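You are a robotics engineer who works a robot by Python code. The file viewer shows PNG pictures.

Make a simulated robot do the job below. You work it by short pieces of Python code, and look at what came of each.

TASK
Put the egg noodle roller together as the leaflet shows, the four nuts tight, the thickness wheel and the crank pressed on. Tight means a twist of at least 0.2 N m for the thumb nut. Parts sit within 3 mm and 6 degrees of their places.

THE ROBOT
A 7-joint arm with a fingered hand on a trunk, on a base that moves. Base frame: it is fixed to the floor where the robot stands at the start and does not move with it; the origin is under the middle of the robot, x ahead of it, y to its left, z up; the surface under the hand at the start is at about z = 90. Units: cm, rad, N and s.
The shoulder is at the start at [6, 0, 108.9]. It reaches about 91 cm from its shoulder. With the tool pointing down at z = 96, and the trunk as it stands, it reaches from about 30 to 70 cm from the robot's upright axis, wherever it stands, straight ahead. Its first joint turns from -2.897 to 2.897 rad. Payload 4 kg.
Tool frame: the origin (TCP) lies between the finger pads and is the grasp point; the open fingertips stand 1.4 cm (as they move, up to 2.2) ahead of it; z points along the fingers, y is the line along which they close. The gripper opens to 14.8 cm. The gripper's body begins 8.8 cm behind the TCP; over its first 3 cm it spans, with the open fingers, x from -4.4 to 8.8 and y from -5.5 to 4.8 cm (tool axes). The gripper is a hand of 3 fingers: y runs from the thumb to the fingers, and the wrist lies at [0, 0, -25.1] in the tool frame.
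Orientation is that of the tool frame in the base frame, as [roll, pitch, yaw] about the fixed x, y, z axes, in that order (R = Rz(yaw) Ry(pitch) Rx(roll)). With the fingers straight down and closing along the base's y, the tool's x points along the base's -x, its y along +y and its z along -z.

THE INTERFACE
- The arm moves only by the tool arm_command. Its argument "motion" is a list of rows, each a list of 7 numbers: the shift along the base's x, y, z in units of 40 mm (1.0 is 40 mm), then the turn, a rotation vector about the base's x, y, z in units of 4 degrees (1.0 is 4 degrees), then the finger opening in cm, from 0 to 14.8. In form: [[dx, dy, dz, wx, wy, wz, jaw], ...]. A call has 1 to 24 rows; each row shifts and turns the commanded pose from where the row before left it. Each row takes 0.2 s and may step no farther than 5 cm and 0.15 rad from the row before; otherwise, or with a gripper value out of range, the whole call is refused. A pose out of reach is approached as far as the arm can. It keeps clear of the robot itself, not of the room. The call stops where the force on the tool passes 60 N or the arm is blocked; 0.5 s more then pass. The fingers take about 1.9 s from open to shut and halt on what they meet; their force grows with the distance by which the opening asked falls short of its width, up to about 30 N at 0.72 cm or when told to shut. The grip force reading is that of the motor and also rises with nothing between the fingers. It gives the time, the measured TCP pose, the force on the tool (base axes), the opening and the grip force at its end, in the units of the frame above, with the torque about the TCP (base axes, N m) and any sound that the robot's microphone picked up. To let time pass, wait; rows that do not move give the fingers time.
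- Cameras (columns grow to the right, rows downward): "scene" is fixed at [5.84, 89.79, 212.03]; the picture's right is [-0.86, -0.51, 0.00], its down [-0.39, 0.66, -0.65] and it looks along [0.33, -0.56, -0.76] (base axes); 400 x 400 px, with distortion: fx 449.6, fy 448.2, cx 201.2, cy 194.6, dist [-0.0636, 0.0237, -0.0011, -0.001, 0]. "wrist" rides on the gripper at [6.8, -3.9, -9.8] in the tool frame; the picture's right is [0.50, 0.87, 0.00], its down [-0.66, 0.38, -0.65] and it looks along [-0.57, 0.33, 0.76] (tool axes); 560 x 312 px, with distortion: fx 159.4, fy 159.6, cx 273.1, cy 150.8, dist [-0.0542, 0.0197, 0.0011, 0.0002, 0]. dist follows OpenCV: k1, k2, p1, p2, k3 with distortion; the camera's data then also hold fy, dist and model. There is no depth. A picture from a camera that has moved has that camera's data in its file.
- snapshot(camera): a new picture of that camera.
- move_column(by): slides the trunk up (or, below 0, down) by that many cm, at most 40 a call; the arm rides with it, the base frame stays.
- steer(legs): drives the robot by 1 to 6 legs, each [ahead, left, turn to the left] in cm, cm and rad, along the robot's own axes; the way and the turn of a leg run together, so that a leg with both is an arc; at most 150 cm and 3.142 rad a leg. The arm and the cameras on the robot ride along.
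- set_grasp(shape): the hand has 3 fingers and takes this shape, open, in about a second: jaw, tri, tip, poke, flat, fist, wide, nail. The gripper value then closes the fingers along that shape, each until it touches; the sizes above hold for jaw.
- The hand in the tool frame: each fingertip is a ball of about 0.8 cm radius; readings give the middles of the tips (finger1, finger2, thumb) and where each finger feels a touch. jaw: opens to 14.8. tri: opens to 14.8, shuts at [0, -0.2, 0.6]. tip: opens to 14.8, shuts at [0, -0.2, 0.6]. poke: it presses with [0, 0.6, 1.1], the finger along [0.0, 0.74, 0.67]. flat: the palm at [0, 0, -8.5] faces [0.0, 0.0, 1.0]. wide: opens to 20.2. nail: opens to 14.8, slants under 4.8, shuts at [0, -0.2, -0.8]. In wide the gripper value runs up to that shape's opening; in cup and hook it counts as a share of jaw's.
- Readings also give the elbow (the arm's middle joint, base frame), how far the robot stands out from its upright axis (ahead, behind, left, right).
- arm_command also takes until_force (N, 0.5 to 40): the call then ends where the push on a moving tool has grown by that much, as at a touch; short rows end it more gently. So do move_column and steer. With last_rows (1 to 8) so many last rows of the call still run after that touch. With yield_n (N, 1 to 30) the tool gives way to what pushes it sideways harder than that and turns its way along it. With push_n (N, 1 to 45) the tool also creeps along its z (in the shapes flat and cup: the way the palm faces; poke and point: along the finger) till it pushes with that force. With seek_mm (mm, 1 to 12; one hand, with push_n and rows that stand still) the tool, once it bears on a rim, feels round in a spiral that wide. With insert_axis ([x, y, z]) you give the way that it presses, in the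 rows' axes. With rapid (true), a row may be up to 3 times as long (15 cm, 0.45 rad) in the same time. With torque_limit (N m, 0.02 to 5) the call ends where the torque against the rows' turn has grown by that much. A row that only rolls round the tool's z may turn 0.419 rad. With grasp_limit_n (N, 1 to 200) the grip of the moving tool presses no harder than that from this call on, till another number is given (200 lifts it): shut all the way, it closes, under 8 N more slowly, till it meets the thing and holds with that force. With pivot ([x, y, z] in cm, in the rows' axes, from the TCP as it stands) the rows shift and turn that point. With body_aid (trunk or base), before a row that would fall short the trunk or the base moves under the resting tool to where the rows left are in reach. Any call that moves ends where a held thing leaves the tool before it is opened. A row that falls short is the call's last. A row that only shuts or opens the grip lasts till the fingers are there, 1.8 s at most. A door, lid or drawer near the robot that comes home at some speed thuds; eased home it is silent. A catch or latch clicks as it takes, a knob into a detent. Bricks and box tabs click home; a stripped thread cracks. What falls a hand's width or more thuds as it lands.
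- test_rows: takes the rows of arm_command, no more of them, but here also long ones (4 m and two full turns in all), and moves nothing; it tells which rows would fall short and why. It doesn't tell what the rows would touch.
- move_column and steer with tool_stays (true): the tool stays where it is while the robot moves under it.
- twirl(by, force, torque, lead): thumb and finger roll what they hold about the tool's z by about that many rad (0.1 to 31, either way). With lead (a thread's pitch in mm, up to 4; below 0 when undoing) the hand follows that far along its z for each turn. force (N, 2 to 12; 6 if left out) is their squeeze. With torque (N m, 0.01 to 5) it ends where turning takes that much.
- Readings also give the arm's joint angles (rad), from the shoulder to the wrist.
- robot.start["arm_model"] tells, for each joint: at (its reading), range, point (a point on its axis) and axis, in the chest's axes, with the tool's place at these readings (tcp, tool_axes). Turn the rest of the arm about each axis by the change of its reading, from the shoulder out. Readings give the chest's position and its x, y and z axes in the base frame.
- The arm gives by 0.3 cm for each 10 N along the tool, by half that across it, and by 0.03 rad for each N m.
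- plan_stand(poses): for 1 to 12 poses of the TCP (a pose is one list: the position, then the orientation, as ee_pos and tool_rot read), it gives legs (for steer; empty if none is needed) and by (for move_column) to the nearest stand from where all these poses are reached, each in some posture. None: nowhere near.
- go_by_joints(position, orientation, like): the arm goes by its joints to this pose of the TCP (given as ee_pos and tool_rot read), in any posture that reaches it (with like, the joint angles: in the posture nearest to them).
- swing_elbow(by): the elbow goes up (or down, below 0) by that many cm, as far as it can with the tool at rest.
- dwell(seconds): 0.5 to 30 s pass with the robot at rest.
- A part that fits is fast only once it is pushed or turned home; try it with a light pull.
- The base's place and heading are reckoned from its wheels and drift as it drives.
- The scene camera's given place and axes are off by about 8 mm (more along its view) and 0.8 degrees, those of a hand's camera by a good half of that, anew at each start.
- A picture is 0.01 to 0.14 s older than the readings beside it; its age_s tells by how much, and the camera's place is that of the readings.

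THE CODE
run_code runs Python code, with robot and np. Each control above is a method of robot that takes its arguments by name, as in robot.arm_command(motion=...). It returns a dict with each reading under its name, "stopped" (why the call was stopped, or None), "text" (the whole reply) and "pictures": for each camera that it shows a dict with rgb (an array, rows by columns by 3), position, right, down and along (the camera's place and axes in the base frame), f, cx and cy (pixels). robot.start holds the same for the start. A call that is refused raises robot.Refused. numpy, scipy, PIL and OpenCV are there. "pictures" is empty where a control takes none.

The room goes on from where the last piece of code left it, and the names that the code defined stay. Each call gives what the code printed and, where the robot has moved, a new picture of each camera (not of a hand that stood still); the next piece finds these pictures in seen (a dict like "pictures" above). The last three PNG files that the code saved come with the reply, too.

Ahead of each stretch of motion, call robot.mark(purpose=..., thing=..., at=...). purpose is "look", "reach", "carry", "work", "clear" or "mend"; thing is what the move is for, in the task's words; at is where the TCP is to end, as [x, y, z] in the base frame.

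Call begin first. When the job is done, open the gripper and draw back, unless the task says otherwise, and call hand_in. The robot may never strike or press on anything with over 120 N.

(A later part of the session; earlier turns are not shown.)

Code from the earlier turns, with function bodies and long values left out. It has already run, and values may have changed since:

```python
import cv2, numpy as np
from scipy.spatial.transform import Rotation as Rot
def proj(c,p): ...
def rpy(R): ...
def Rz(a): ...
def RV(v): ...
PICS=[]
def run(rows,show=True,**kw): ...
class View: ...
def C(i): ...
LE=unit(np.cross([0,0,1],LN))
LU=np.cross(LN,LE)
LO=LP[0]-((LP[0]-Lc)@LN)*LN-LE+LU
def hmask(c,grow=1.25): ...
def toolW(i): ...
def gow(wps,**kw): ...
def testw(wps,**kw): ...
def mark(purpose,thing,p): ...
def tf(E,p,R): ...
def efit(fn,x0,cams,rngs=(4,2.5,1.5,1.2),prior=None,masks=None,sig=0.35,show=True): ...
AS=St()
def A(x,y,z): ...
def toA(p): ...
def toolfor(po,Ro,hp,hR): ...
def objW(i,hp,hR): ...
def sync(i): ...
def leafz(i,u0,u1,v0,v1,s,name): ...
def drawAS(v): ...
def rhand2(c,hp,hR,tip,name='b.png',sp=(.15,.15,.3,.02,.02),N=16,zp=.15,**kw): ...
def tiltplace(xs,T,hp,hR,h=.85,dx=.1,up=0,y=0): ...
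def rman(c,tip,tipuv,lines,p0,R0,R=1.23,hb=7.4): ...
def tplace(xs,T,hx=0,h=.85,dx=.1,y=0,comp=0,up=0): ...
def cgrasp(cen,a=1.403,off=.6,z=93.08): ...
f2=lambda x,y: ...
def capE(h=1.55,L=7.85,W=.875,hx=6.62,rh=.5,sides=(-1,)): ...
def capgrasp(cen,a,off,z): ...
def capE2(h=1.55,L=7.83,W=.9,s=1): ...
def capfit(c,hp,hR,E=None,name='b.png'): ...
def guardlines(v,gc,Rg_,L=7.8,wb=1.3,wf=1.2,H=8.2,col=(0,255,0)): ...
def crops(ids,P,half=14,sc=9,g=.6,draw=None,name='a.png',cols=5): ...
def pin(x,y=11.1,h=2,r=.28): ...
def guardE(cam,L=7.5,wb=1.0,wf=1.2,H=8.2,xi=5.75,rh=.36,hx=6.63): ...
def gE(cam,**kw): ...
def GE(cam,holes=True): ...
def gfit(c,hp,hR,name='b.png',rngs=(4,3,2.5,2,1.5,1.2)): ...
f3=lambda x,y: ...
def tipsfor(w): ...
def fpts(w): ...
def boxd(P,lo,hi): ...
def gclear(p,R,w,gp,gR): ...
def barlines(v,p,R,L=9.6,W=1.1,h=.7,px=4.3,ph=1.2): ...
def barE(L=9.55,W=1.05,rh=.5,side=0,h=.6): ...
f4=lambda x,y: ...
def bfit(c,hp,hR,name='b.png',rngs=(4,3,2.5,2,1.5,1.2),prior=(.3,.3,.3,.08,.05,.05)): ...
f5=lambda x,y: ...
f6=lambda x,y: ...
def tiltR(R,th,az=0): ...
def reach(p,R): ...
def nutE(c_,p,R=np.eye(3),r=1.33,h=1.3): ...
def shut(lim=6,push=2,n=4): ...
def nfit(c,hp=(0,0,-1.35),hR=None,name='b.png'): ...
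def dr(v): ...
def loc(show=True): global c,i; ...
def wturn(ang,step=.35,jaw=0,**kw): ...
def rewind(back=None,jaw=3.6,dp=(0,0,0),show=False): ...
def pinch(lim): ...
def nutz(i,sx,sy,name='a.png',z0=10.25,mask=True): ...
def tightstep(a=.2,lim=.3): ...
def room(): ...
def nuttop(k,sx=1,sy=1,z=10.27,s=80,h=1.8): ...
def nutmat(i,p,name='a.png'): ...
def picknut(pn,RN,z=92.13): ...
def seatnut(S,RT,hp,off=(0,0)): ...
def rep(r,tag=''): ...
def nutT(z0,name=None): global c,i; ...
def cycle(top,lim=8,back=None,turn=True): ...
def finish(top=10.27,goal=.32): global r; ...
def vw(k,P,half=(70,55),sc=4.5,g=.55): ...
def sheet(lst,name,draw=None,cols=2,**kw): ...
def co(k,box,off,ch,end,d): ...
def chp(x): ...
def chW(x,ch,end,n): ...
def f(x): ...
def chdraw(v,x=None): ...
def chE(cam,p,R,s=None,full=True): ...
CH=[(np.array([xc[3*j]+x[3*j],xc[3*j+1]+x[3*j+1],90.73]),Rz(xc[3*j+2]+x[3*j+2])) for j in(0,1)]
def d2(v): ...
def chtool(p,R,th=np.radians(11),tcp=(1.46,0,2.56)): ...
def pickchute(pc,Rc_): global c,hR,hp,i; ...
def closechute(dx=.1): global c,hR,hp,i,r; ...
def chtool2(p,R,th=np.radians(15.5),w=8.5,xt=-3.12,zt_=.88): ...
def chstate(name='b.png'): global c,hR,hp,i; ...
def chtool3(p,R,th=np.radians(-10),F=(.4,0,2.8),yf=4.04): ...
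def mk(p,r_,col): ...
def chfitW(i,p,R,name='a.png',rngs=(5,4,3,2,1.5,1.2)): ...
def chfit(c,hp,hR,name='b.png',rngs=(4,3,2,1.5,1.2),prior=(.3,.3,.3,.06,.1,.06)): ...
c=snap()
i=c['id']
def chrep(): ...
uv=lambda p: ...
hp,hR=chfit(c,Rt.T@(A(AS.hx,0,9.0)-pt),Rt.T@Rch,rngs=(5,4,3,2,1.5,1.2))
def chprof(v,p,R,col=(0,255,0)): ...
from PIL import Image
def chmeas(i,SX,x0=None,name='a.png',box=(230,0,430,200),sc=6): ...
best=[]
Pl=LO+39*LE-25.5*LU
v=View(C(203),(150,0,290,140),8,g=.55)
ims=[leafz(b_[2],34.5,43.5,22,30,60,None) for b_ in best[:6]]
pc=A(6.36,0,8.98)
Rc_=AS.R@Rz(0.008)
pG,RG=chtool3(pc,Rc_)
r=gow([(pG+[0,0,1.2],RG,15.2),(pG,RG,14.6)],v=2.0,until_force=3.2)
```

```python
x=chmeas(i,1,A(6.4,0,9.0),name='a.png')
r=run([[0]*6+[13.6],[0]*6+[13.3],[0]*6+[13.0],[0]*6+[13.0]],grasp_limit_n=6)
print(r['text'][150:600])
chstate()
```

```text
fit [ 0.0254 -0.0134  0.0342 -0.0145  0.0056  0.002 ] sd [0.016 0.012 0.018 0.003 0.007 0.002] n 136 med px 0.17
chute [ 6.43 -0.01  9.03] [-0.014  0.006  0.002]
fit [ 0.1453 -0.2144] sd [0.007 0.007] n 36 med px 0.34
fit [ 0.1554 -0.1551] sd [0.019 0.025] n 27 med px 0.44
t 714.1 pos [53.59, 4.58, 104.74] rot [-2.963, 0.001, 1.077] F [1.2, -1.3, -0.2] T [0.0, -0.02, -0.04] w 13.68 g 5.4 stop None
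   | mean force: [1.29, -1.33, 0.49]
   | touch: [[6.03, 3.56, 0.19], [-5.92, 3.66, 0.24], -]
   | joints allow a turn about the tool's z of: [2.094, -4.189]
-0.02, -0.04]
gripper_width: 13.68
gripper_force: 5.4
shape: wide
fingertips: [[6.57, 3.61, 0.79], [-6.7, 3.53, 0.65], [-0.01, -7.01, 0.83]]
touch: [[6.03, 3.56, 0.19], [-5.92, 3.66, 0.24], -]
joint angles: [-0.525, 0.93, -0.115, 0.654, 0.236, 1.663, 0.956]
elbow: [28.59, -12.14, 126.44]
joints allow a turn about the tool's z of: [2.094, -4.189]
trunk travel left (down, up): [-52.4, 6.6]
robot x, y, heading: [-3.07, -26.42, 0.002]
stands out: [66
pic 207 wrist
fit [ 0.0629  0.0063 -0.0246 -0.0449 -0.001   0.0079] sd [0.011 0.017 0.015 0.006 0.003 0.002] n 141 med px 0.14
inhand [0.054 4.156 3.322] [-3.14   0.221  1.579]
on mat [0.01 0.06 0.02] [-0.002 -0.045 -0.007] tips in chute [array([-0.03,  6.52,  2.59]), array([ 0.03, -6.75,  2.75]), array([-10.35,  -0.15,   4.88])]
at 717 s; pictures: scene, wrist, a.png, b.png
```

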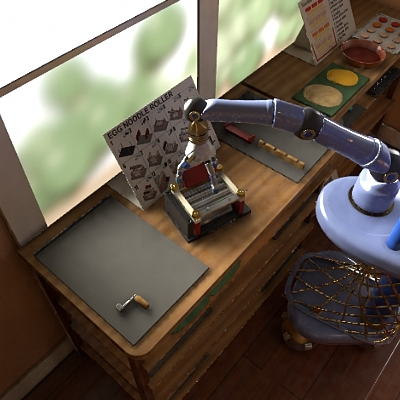

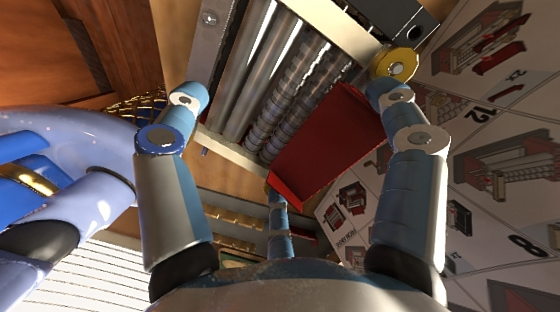

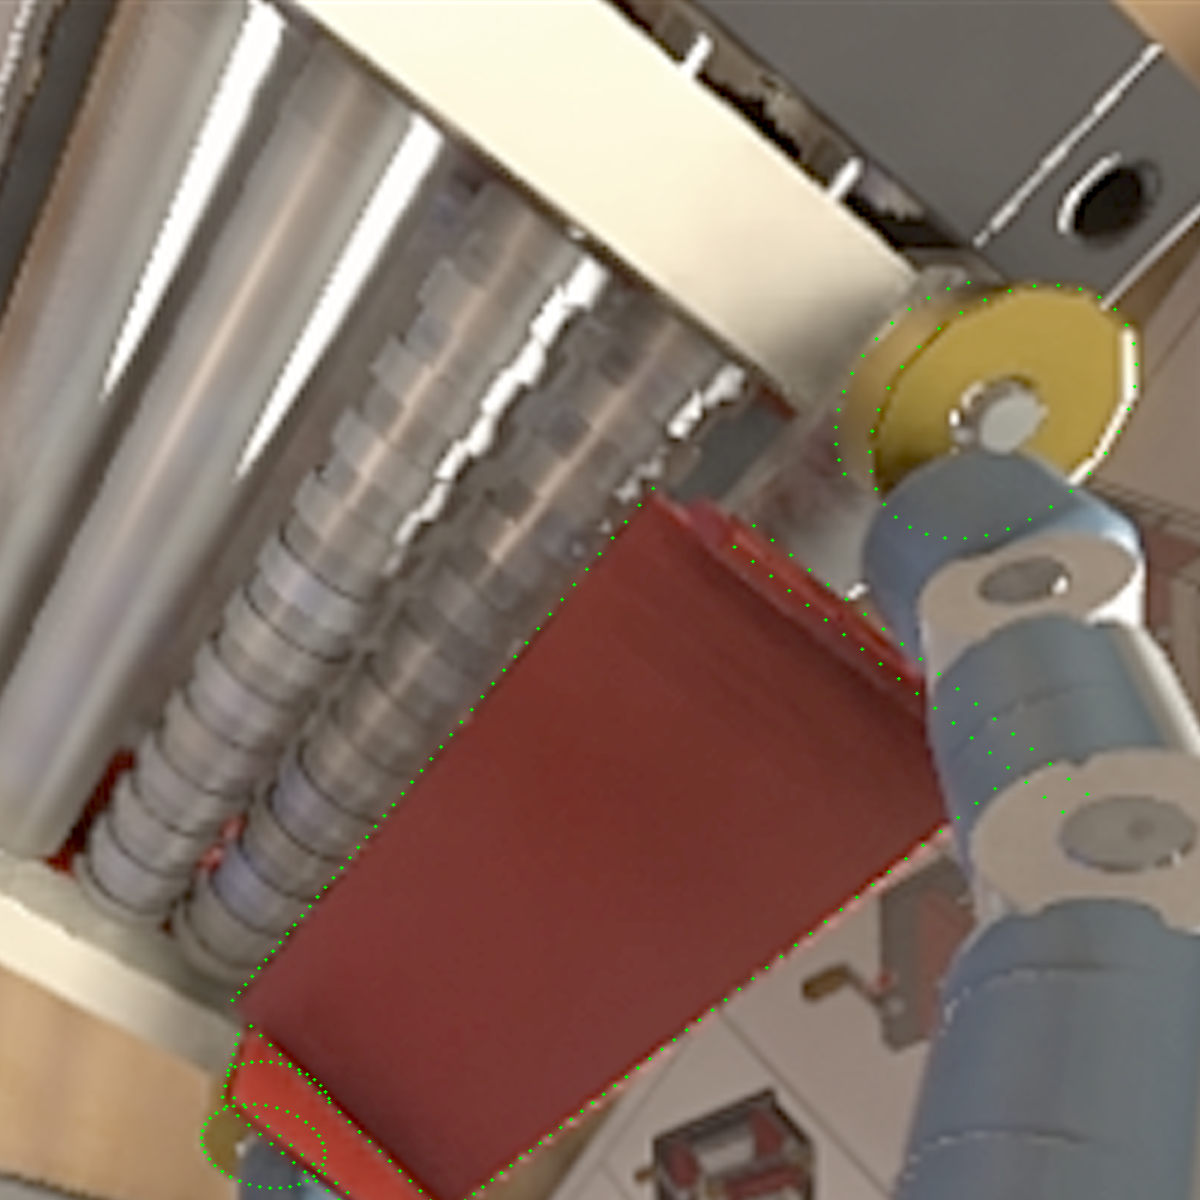

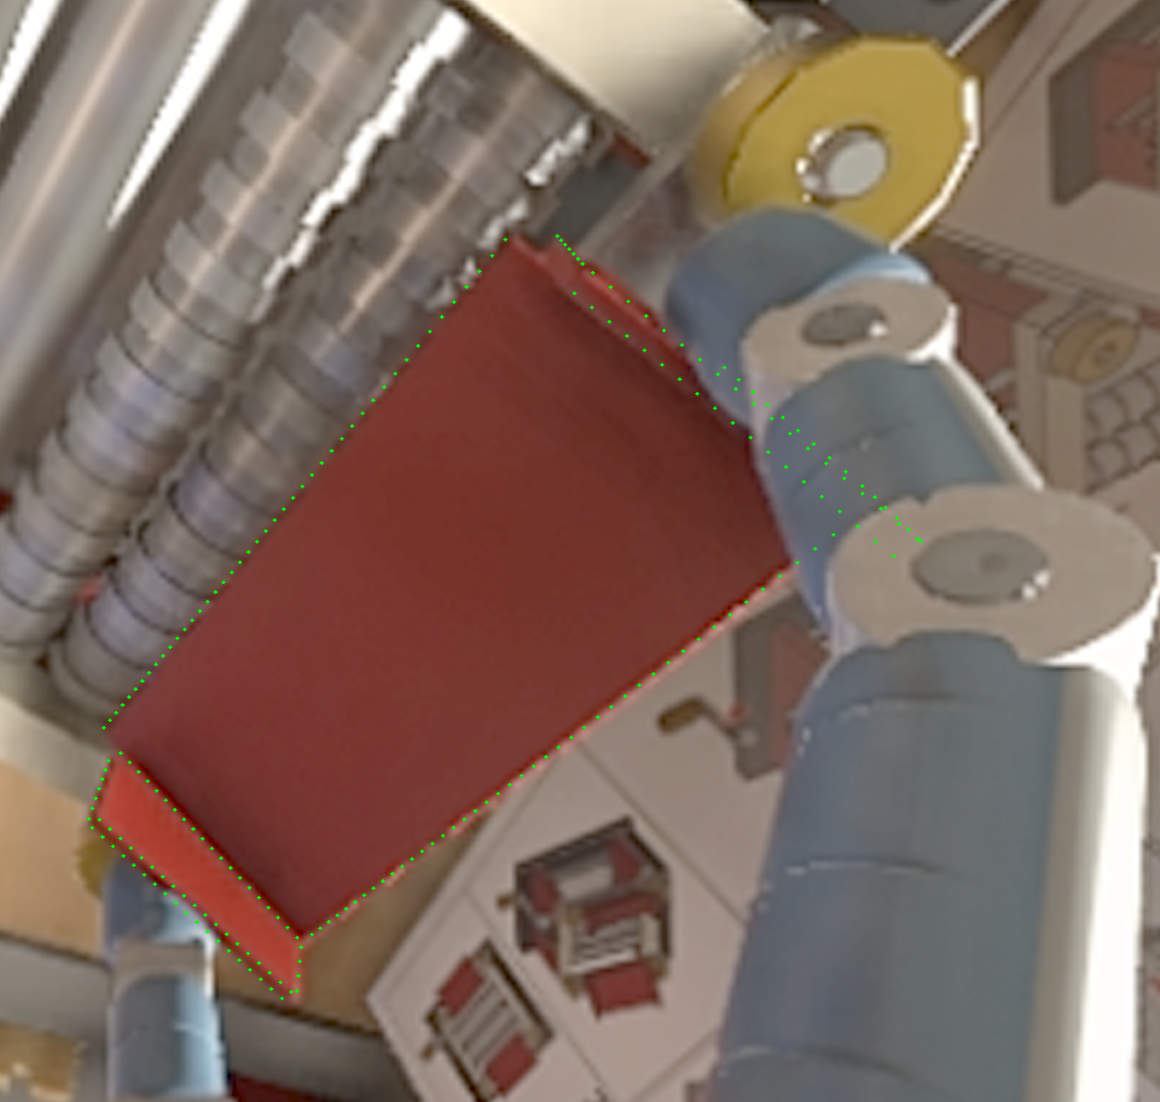

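```python
loc(); hp,hR=chfit(c,hp,hR,name=None)
po,Ro=objW(i,hp,hR); print(toA(po).round(2),rpy(AS.R.T@Ro).round(3))
pt,Rt=toolfor(po+AS.R@np.array([0.28,-0.08,0.0]),AS.R,hp,hR)
sync(i)
p0,R0=toolW(i); print(AS.R.T@(pt-p0))
r=gow([(pt+[0,0,.08],Rt)],v=.25,w=.03,ease=False,hold=1)
loc(); hp,hR=chfit(c,hp,hR)
po,Ro=objW(i,hp,hR); print(toA(po).round(2),rpy(AS.R.T@Ro).round(3))
x=chmeas(i,1,po,name='a.png')
```

```text
pic 208 wrist
leaf 208 21 [0.21 0.1 ]
dp [-0.014  0.027  0.043  0.001 -0.001  0.001] stand [-0.507 -0.369  0.005] tool [ 2.86 -0.07 12.99]
fit [ 0.0024 -0.0018 -0.0041 -0.0013 -0.0001 -0.0002] sd [0.011 0.017 0.015 0.006 0.003 0.002] n 140 med px 0.13
inhand [0.057 4.154 3.318] [-3.14   0.223  1.579]
[6.36 0.01 8.99] [-0.002 -0.046 -0.001]
[ 0.46690475 -0.09062012  0.15626021]
t 723.4 pos [53.86, 4.44, 104.9] rot [-2.918, 0.001, 1.079] F [0.2, -0.5, -0.6] T [0.0, 0.0, 0.02] w 13.59 g 5.6 stop None
   | touch: [[6.0, 3.45, 0.32], [-6.04, 3.46, 0.19], -]
   | joints allow a turn about the tool's z of: [2.094, -4.014]
pic 209 wrist
leaf 209 22 [0.29 0.19]
dp [-0.006 -0.001 -0.002 -0.    -0.     0.   ] stand [-0.507 -0.369  0.005] tool [ 3.28 -0.12 13.18]
fit [ 0.0354 -0.2912  0.0439  0.0533 -0.0012 -0.0008] sd [0.011 0.018 0.016 0.007 0.003 0.002] n 141 med px 0.15
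inhand [0.092 3.863 3.362] [-3.141  0.169  1.578]
[ 6.3  -0.01  9.05] [-0.003  0.053 -0.   ]
fit [ 0.0008 -0.0003 -0.0005 -0.0028  0.0526 -0.0002] sd [0.015 0.011 0.019 0.003 0.007 0.001] n 135 med px 0.15
chute [ 6.3  -0.01  9.05] [-0.003  0.053 -0.   ]
fit [ 0.0363 -0.1482] sd [0.007 0.007] n 36 med px 0.39
fit [-0.0625  0.1356] sd [0.021 0.03 ] n 21 med px 0.62
at 726 s; pictures: scene, wrist, b.png, a.png
```

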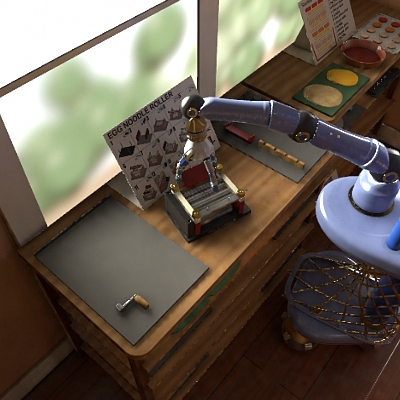

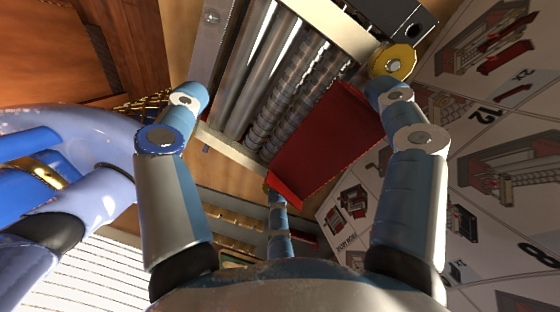

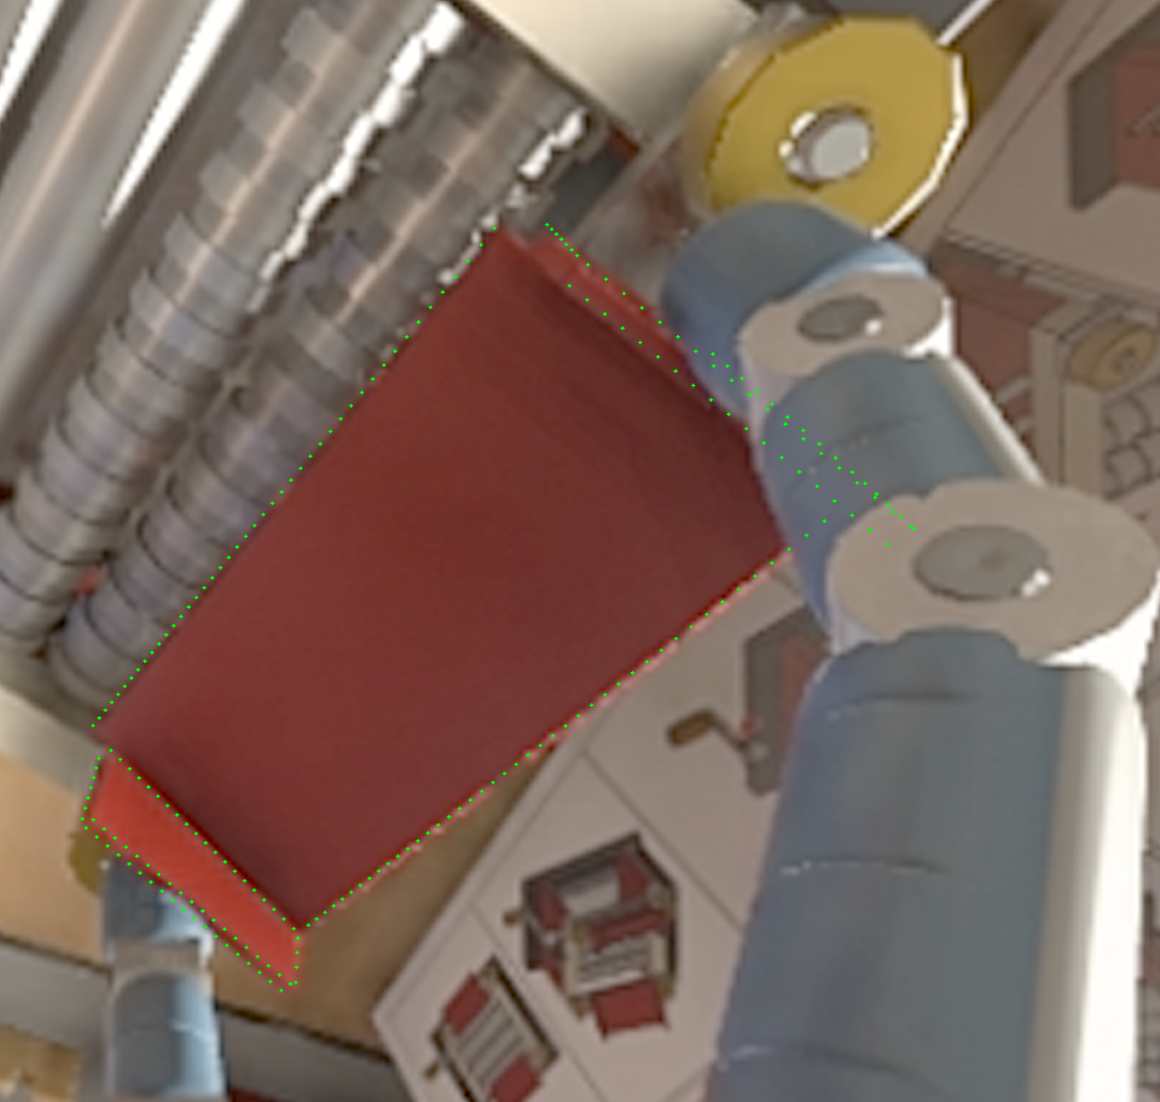

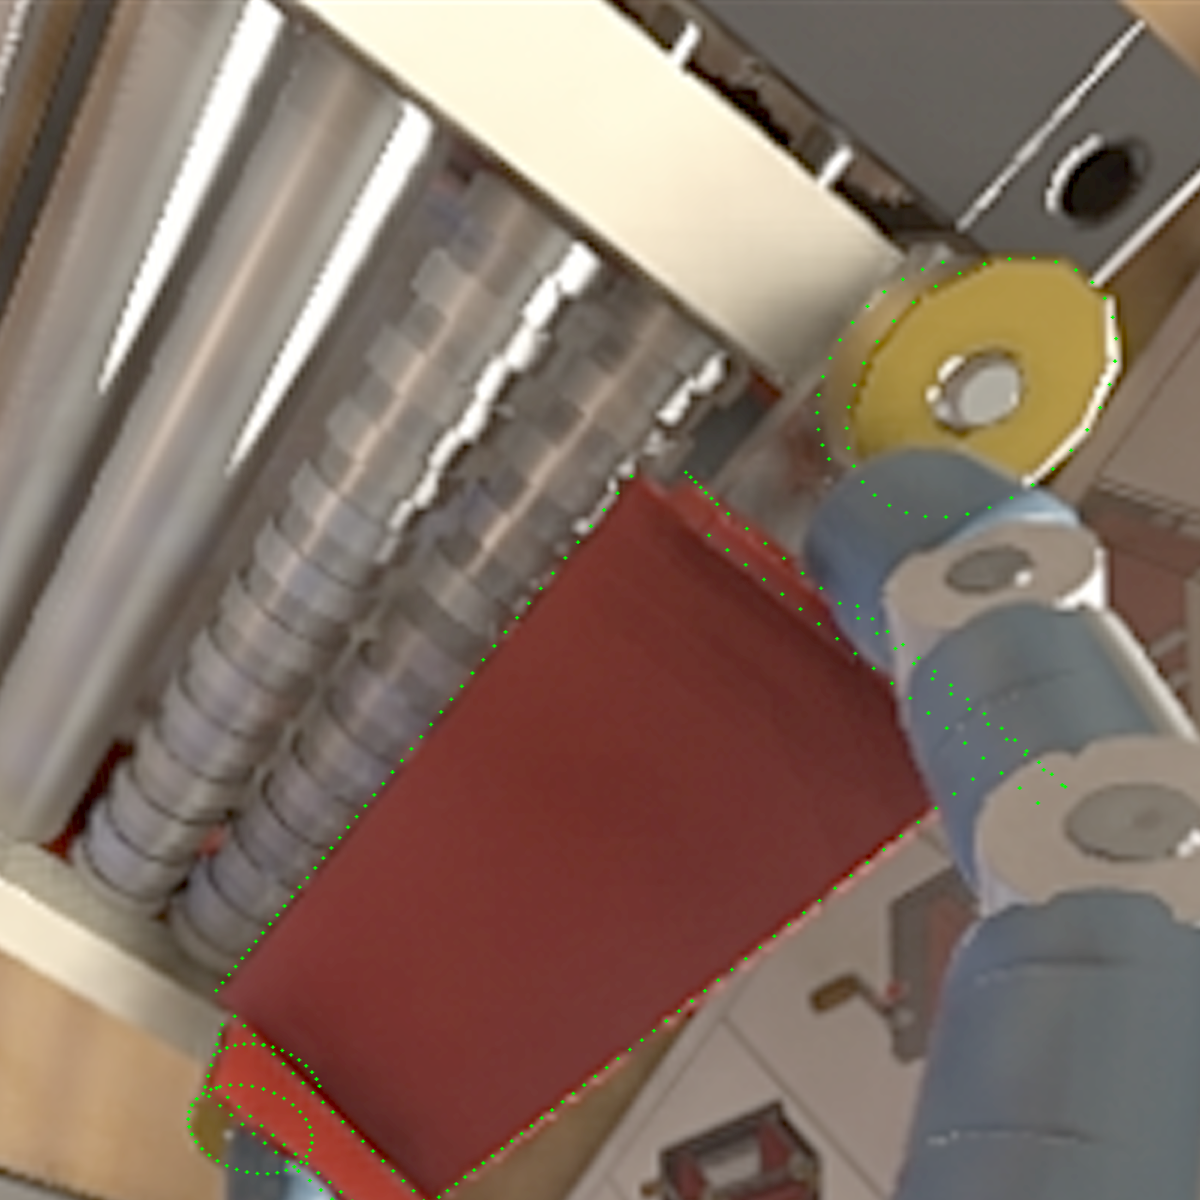

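```python
po,Ro=objW(i,hp,hR)
pt,Rt=toolfor(A(6.6,-0.05,9.35),AS.R,hp,hR)
sync(i); p0,R0=toolW(i); print(AS.R.T@(pt-p0))
r=gow([(p0+[0,0,.3],R0),(pt,Rt)],v=.2,w=.03,ease=False,hold=3)
loc(); hp,hR=chfit(c,hp,hR)
po,Ro=objW(i,hp,hR); print(toA(po).round(2),rpy(AS.R.T@Ro).round(3))
x=chmeas(i,1,po,name='a.png')
```

```text
[ 0.08447995 -0.04911928  0.13131187]
t 729.8 pos [53.96, 4.14, 105.06] rot [-2.973, -0.005, 1.078] F [-0.5, 0.9, -0.6] T [0.01, 0.04, -0.02] w 12.73 g 0.0 stop None
   | mean force: [0.12, -0.08, -1.15]
   | touch: [[6.08, 3.66, 0.59], [-6.01, 3.84, 0.48], -]
   | joints allow a turn about the tool's z of: [2.094, -4.189]
pic 210 wrist
leaf 210 24 [0.36 0.21]
dp [ 0.018 -0.011 -0.052  0.     0.001  0.001] stand [-0.504 -0.362  0.005] tool [ 3.44 -0.22 13.37]
fit [-0.5076  0.5915  0.6904 -0.0861 -0.1143  0.0493] sd [0.018 0.021 0.021 0.011 0.005 0.003] n 114 med px 0.28
inhand [-0.415  4.454  4.052] [3.027 0.258 1.603]
[ 7.15 -0.58  8.62] [-0.115 -0.087 -0.025]
fit [-0.3657  0.1039  0.1158 -0.0089  0.1277  0.0015] sd [0.023 0.014 0.028 0.003 0.008 0.002] n 129 med px 0.24
chute [ 6.78 -0.48  8.73] [-0.009  0.128  0.001]
fit [ 0.0604 -0.1446] sd [0.008 0.007] n 43 med px 0.54
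fit [ 0.1148 -0.0648] sd [0.019 0.023] n 24 med px 0.23
at 730 s; pictures: scene, wrist, b.png, a.png
```

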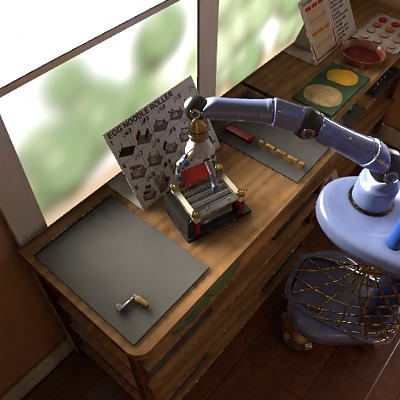

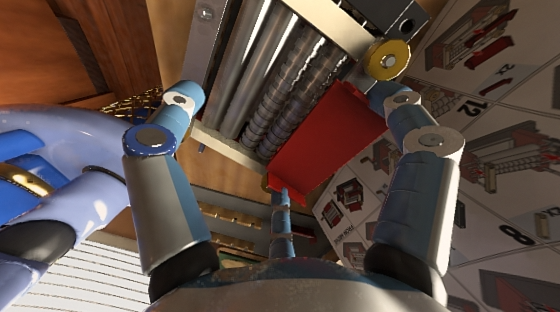

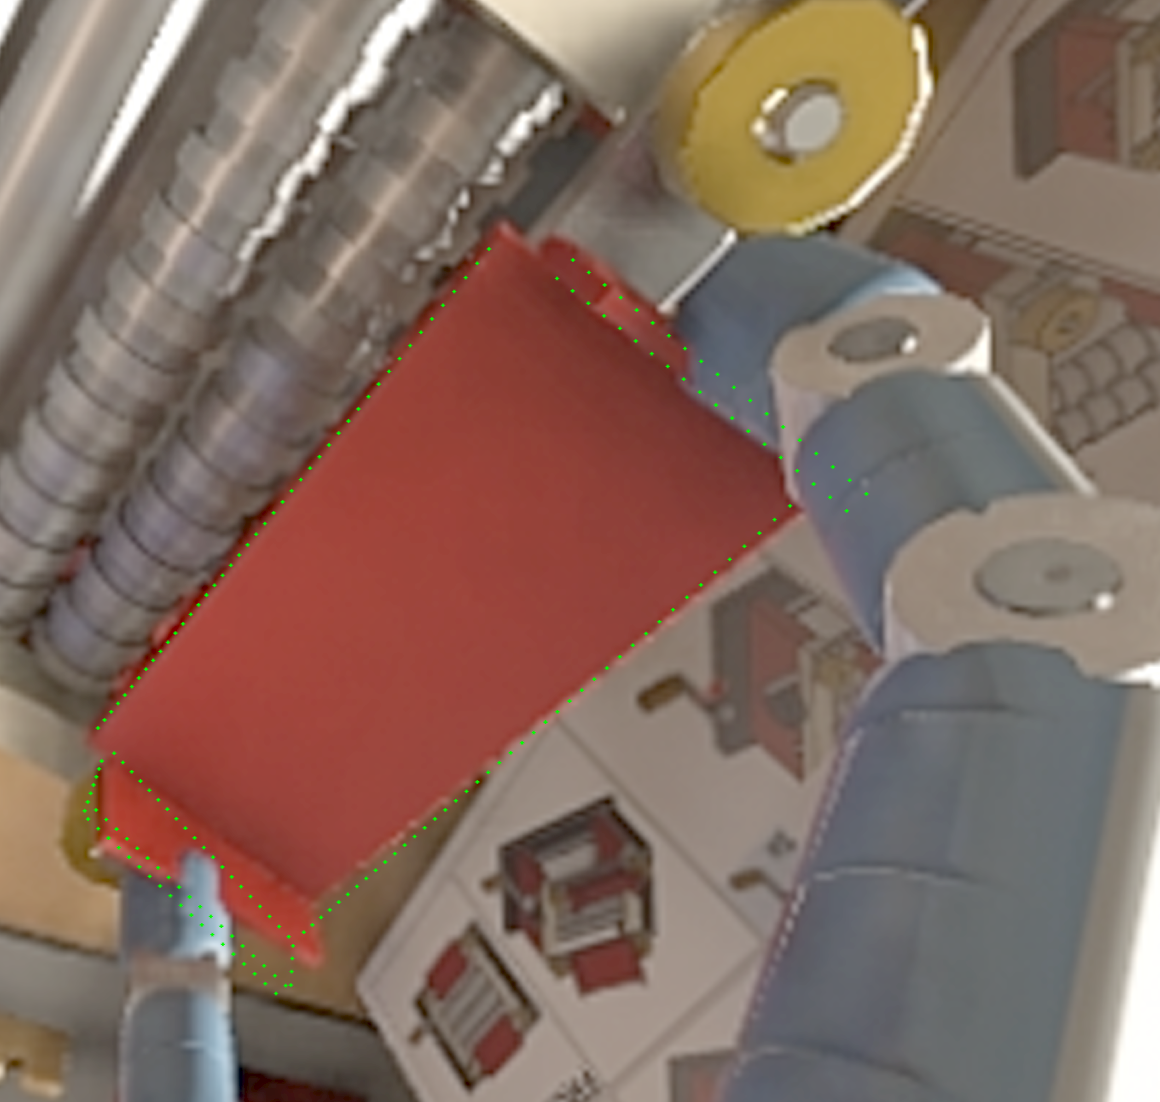

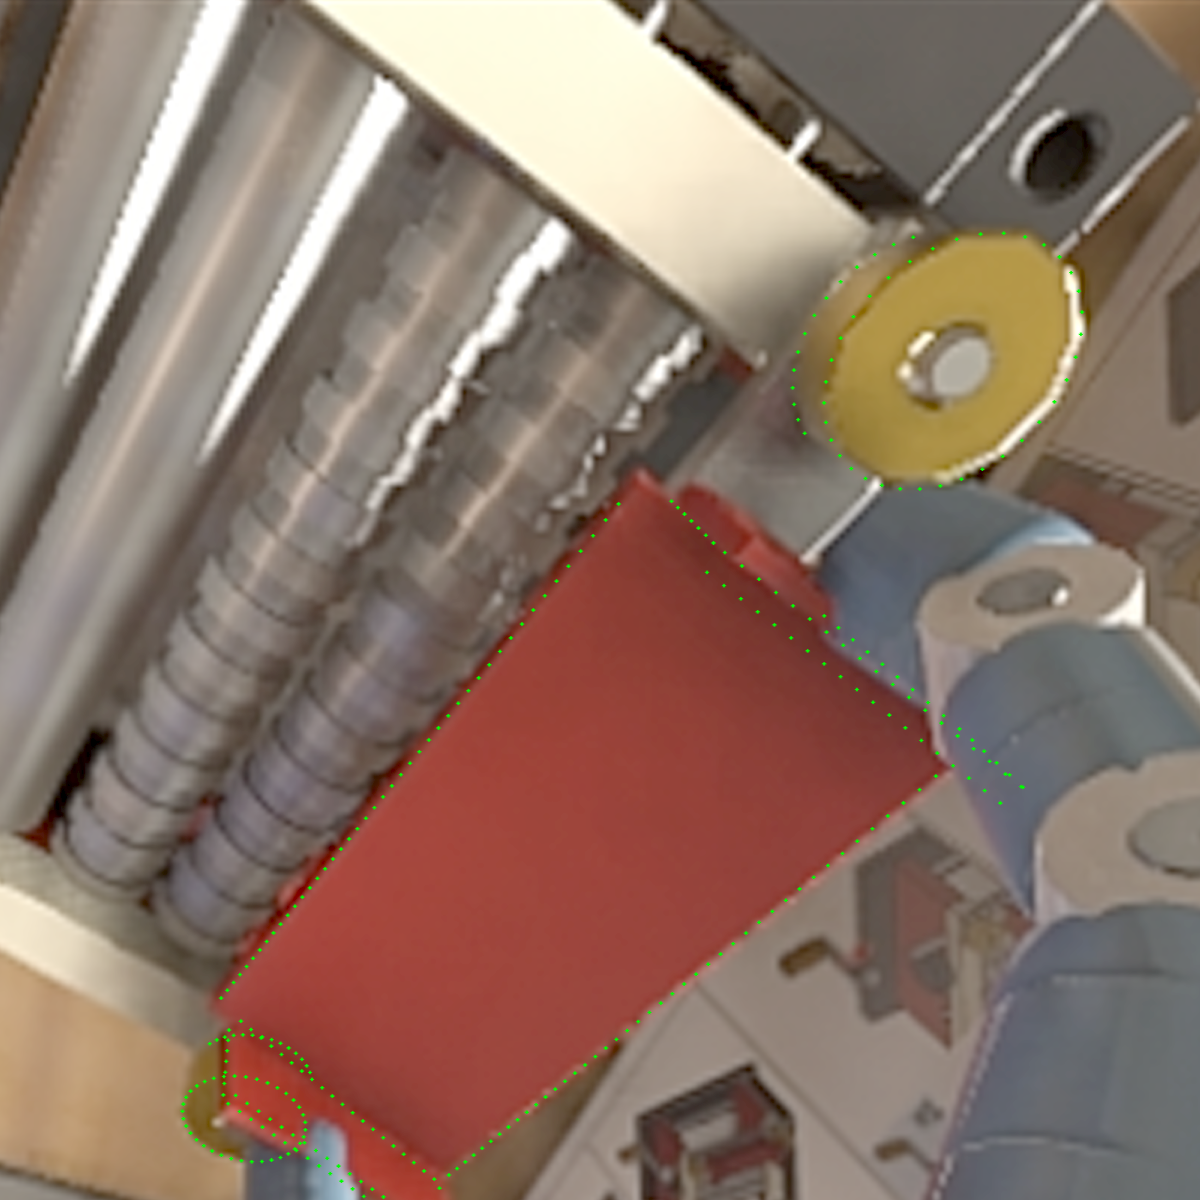

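```python
print(r['text'][:900])
def chlean(i,SX,leans,x0=6.4,name='a.png',box=(230,30,430,230)):
    ci=C(i); out=[]
    for th in leans:
        R0=AS.R@Rz(0 if SX>0 else np.pi)@RV([0,th,0]); Rb=AS.R@Rz(0 if SX>0 else np.pi)
        p0=A(SX*x0,0,9.0)+Rb@np.array([1.1,0,0])-R0@np.array([1.1,0,0])
        E0=chE(ci,p0,R0); E0=np.c_[E0[:,:3]-p0,E0[:,3:]]
        fn=lambda x,k:tf(E0,p0+AS.R@x[:3],AS.R@RV(x[3:6])@AS.R.T)
        x=efit(fn,np.zeros(6),[ci],masks=[hmask(PICS[i],1.25)],rngs=(4,3,2,1.5,1.2),prior=(.4,.2,.2,.02,.1,.05))
        po,Ro=p0+AS.R@x[:3],AS.R@RV(x[3:6])@AS.R.T@R0
        print(th,toA(po).round(2),rpy(Rb.T@Ro).round(3)); out.append((po,Ro,View(ci,box,4,g=.55).dots(fn(x,0)).im))
    Image.fromarray(np.hstack([o[2] for o in out])).save(name); return out
out=chlean(i,1,(0.25,0.4))
print(c['tips'])
```

```text
clock: 729.8
ee_pos: [53.96, 4.14, 105.06]
tool_rot: [-2.973, -0.005, 1.078]
force: [-0.5, 0.9, -0.6]
mean force: [0.12, -0.08, -1.15]
ft_torque: [0.01, 0.04, -0.02]
gripper_width: 12.73
gripper_force: 0.0
shape: wide
fingertips: [[6.43, 3.71, 0.52], [-6.44, 3.86, 0.55], [0.02, -7.3, 0.59]]
touch: [[6.08, 3.66, 0.59], [-6.01, 3.84, 0.48], -]
joint angles: [-0.517, 0.929, -0.115, 0.646, 0.234, 1.665, 0.949]
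elbow: [28.57, -12.23, 126.32]
joints allow a turn about the tool's z of: [2.094, -4.189]
trunk travel left (down, up): [-52.4, 6.6]
robot x, y, heading: [-3.07, -26.42, 0.002]
stands out: [66.1, 31.3, 40.3, 30.4]
chest position: [-2.82, -26.4, 108.98]
chest axes: [[1.0, 0.0041, -0.0002], [-0.0041, 1.0, -0.0002], [0.0002, 0.0002, 1.0]]
fit [ 0.0082 -0.1495 -0.0784 -0.012  -0.0164  0.    ] sd [0.022 0.018 0.033 0.004 0.006 0.002] n 126 med px 0.19
0.25 [ 6.44 -0.15  9.19] [-0.012  0.234 -0.003]
fit [-0.0492 -0.1485 -0.2279 -0.0112 -0.165   0.0011] sd [0.022 0.017 0.033 0.004 0.006 0.001] n 126 med px 0.19
0.4 [ 6.44 -0.15  9.2 ] [-0.012  0.235 -0.002]
[[6.43, 3.71, 0.52], [-6.44, 3.86, 0.55], [0.02, -7.3, 0.59]]
at 730 s; pictures: a.png
```

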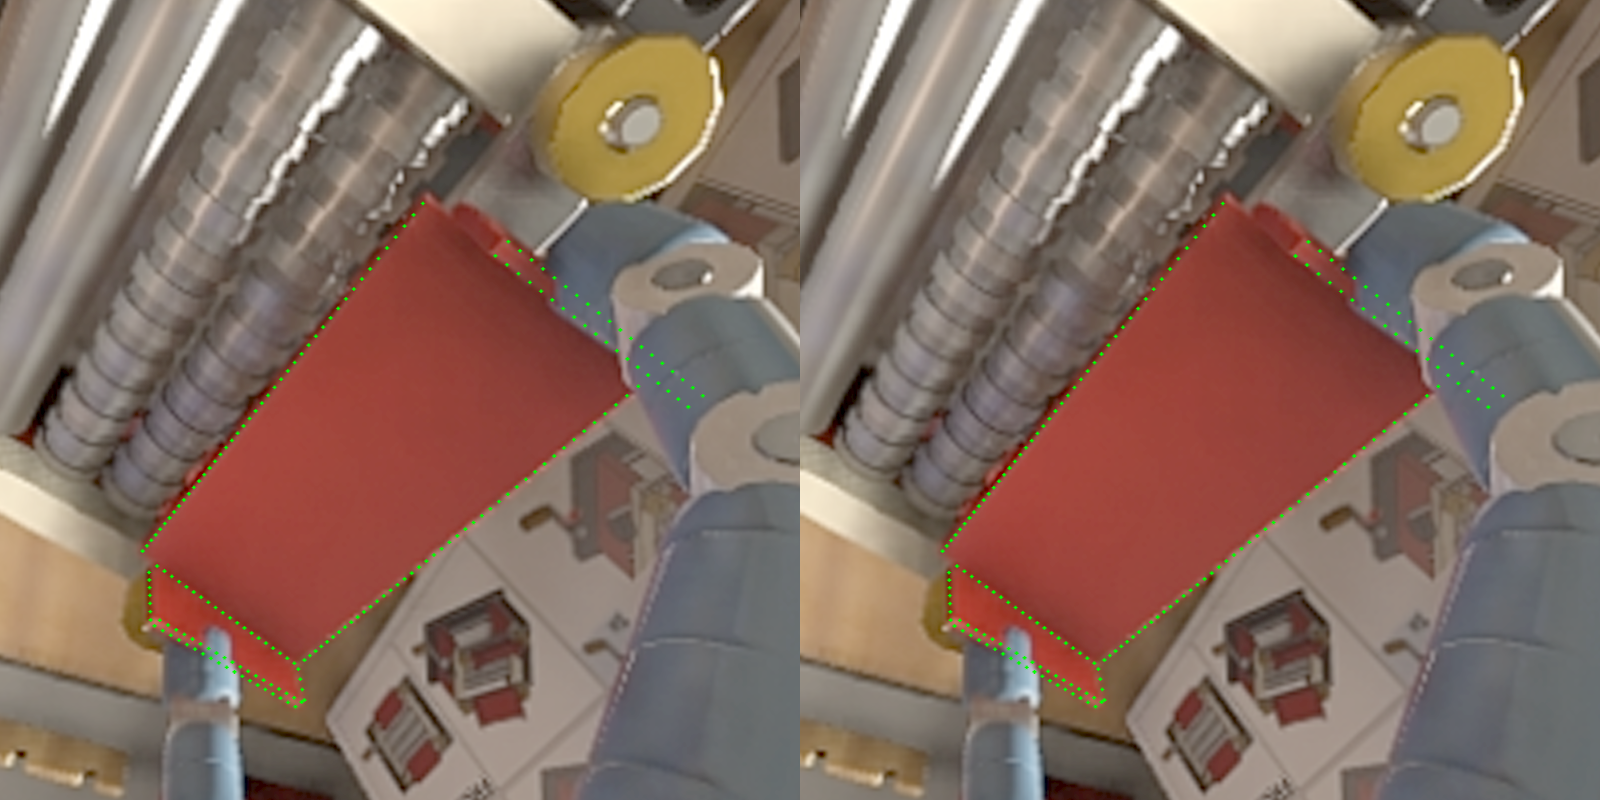

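```python
sync(i); p0,R0=toolW(i)
d=AS.R@np.array([-0.72,0.14,-0.12])
mark('clear','chute',p0+d+[0,0,4])
r=gow([(p0+.7*d,R0,13.0),(p0+1.15*d,R0,14.2),(p0+1.25*d,R0,15.6)],v=.2,ease=False,hold=1)
loc(); out=chlean(i,1,(0.0,))
```

```text
t 731.5 pos [53.29, 4.88, 104.98] rot [-2.973, -0.005, 1.078] F [-0.5, 0.3, -1.0] T [0.0, 0.04, 0.02] w 15.19 g 0.0 stop None
   | joints allow a turn about the tool's z of: [2.094, -4.189]
pic 211 wrist
leaf 211 23 [0.2  0.16]
dp [-0.004  0.047  0.048 -0.    -0.001  0.001] stand [-0.506 -0.369  0.005] tool [ 2.5   0.06 13.18]
fit [-0.0982  0.0507 -0.0007 -0.0103  0.0005 -0.0058] sd [0.017 0.012 0.019 0.003 0.006 0.002] n 153 med px 0.14
0.0 [6.3  0.05 9.  ] [-0.01   0.001 -0.006]
at 731 s; pictures: scene, wrist, a.png
```

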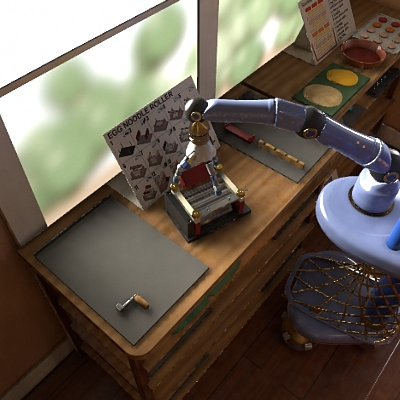

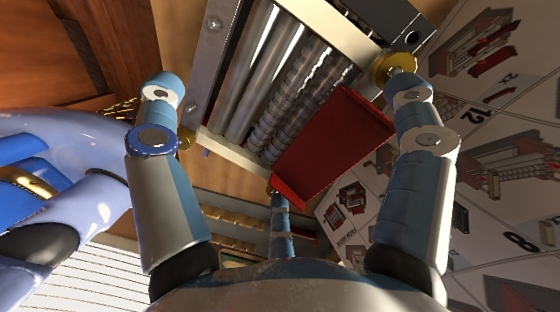

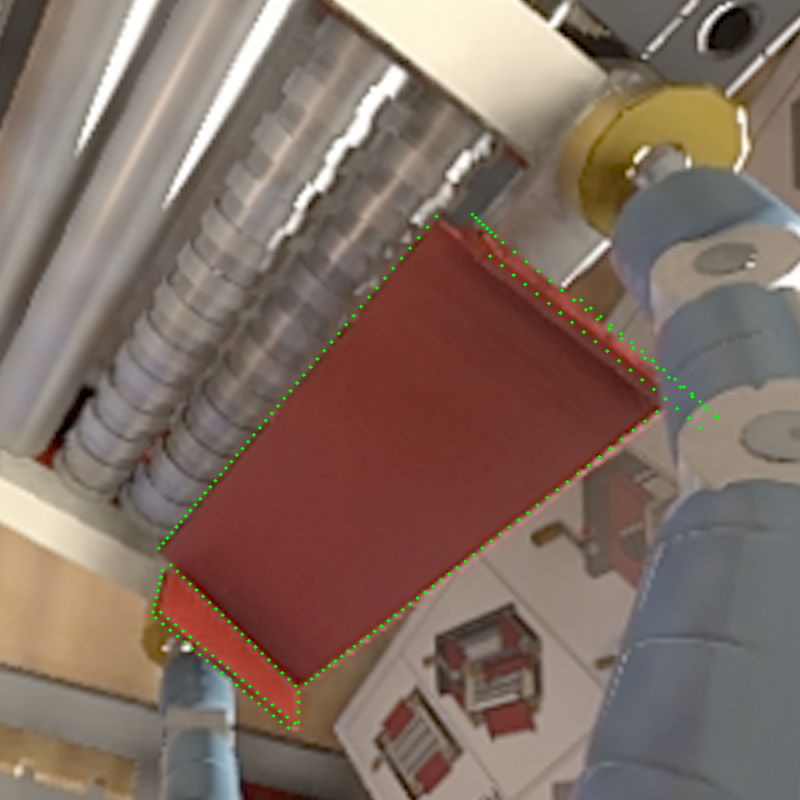

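```python
sync(i); p0,R0=toolW(i)
pc,Rc_=CH[0]; pG,RG=chtool3(pc,Rc_); print(pG,rpy(RG))
Rm=RV(.75*Rot.from_matrix(RG@R0.T).as_rotvec())@R0
wps=[(p0+[0,0,4.5],R0,15.8),(np.array([55.5,-29,107.5]),Rm,15.8),(pG+[0,0,7],RG,15.7),(pG+[0,0,3.2],RG,15.7)]
print(testw(wps))
mark('reach','chute',pG)
r=gow(wps,v=4,w=.14,rnd=2.5)
loc(); pc,Rc_=chfitW(i,pc,Rc_); print(pc,rpy(Rc_))
```

```text
[ 57.26640584 -37.10874115  94.7731829 ] [-2.96705973  0.          2.97907738]
every row is in reach
fingertips at the last pose, as now bent (base frame): [[51.0, -31.5, 96.9], [65.6, -33.9, 96.9], [56.2, -45.2, 99.2]]
None
t 735.5 pos [57.61, -36.68, 98.01] rot [-2.963, 0.001, 2.977] F [-0.7, 0.1, -0.4] T [0.01, -0.01, 0.0] w 15.48 g 0.2 stop None
   | joints allow a turn about the tool's z of: [5.061, -1.745]
pic 212 wrist
leaf 212 7 [-1.08  0.29]
dp [ 0.     0.004 -0.003 -0.     0.     0.   ] stand [-0.507 -0.369  0.005] tool [ 26.32 -34.35   6.42]
fit [ 0.0469 -0.0864 -0.0122] sd [0.005 0.005 0.001] n 192 med px 0.27
[ 57.87686904 -33.75787117  90.73      ] [0.         0.         1.39604736]
at 735 s; pictures: scene, wrist, a.png
```

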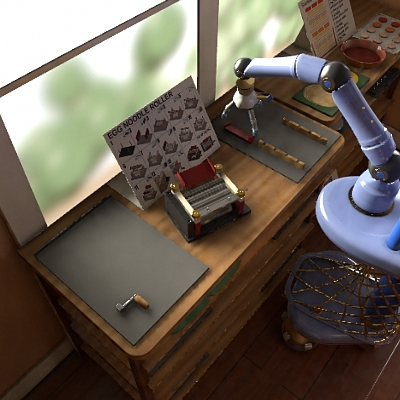

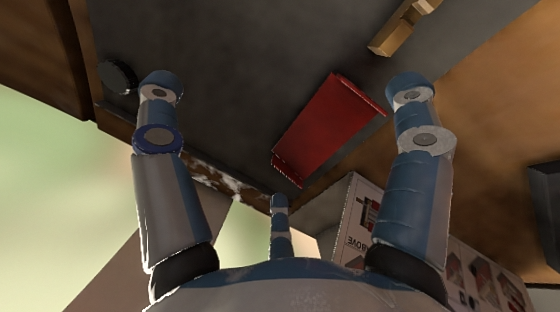

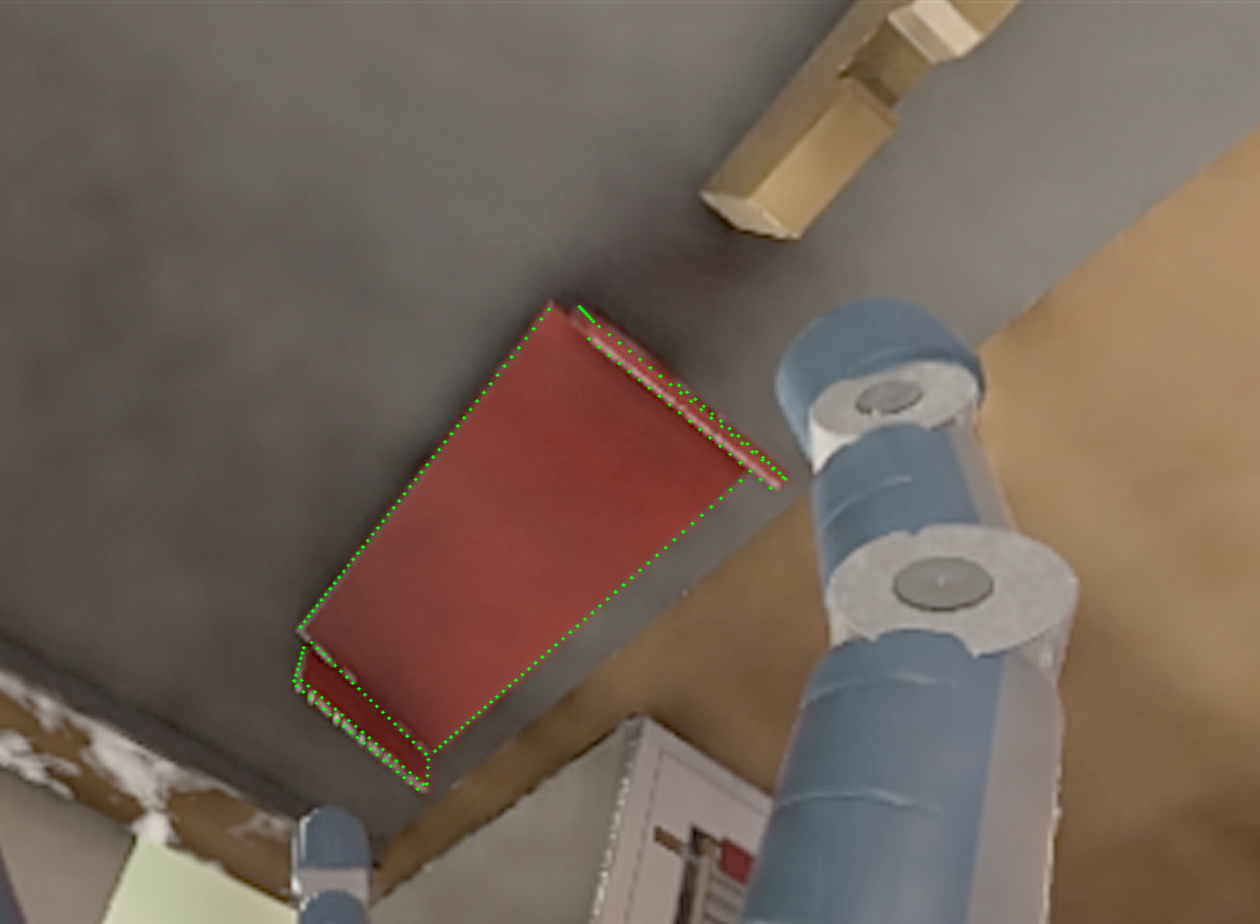

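```python
sync(i)
pG,RG=chtool3(pc,Rc_,F=(.85,0,2.68))
r=gow([(pG+[0,0,1.5],RG,15.3),(pG,RG,14.7)],v=1.5,until_force=3.2)
if r['stopped'] is None:
    r=run([[0]*6+[13.6],[0]*6+[13.3],[0]*6+[12.9],[0]*6+[12.9]],grasp_limit_n=7)
print(r['text'][150:330])
chstate()
```

```text
t 737.2 pos [57.67, -36.55, 94.58] rot [-2.976, 0.002, 2.965] F [0.4, -0.4, 0.1] T [0.03, -0.03, 0.01] w 14.63 g 0.1 stop None
   | joints allow a turn about the tool's z of: [5.061, -1.92]
t 748.0 pos [57.65, -36.53, 94.62] rot [-2.976, 0.002, 2.967] F [-0.4, 0.3, -0.1] T [0.03, -0.06, 0.01] w 13.68 g 6.3 stop None
   | mean force: [0.03, 0.52, 0.77]
   | touch: [[6.02, 3.49, 0.11], [-5.98, 3.42, 0.17], -]
   | joints allow a turn about the tool's z of: [5.061, -1.92]
 -0.06, 0.01]
gripper_width: 13.68
gripper_force: 6.3
shape: wide
fingertips: [[6.59, 3.46, 0.73], [-6.58, 3.51, 0.73], [0.03, -7.02, 0.81]]
touch: [[6.02, 3.49, 0.11], [-5.98, 3.4
pic 213 wrist
fit [ 0.0824 -0.4086  0.0828  0.0212  0.0028 -0.0102] sd [0.012 0.018 0.016 0.007 0.003 0.002] n 131 med px 0.22
inhand [0.063 3.267 3.297] [-3.136  0.145  1.567]
on mat [-0.42  0.08 -0.01] [0.004 0.021 0.01 ] tips in chute [array([0.59, 6.54, 2.47]), array([ 0.58, -6.63,  2.55]), array([-9.82,  0.03,  3.95])]
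at 751 s; pictures: scene, wrist, b.png
```

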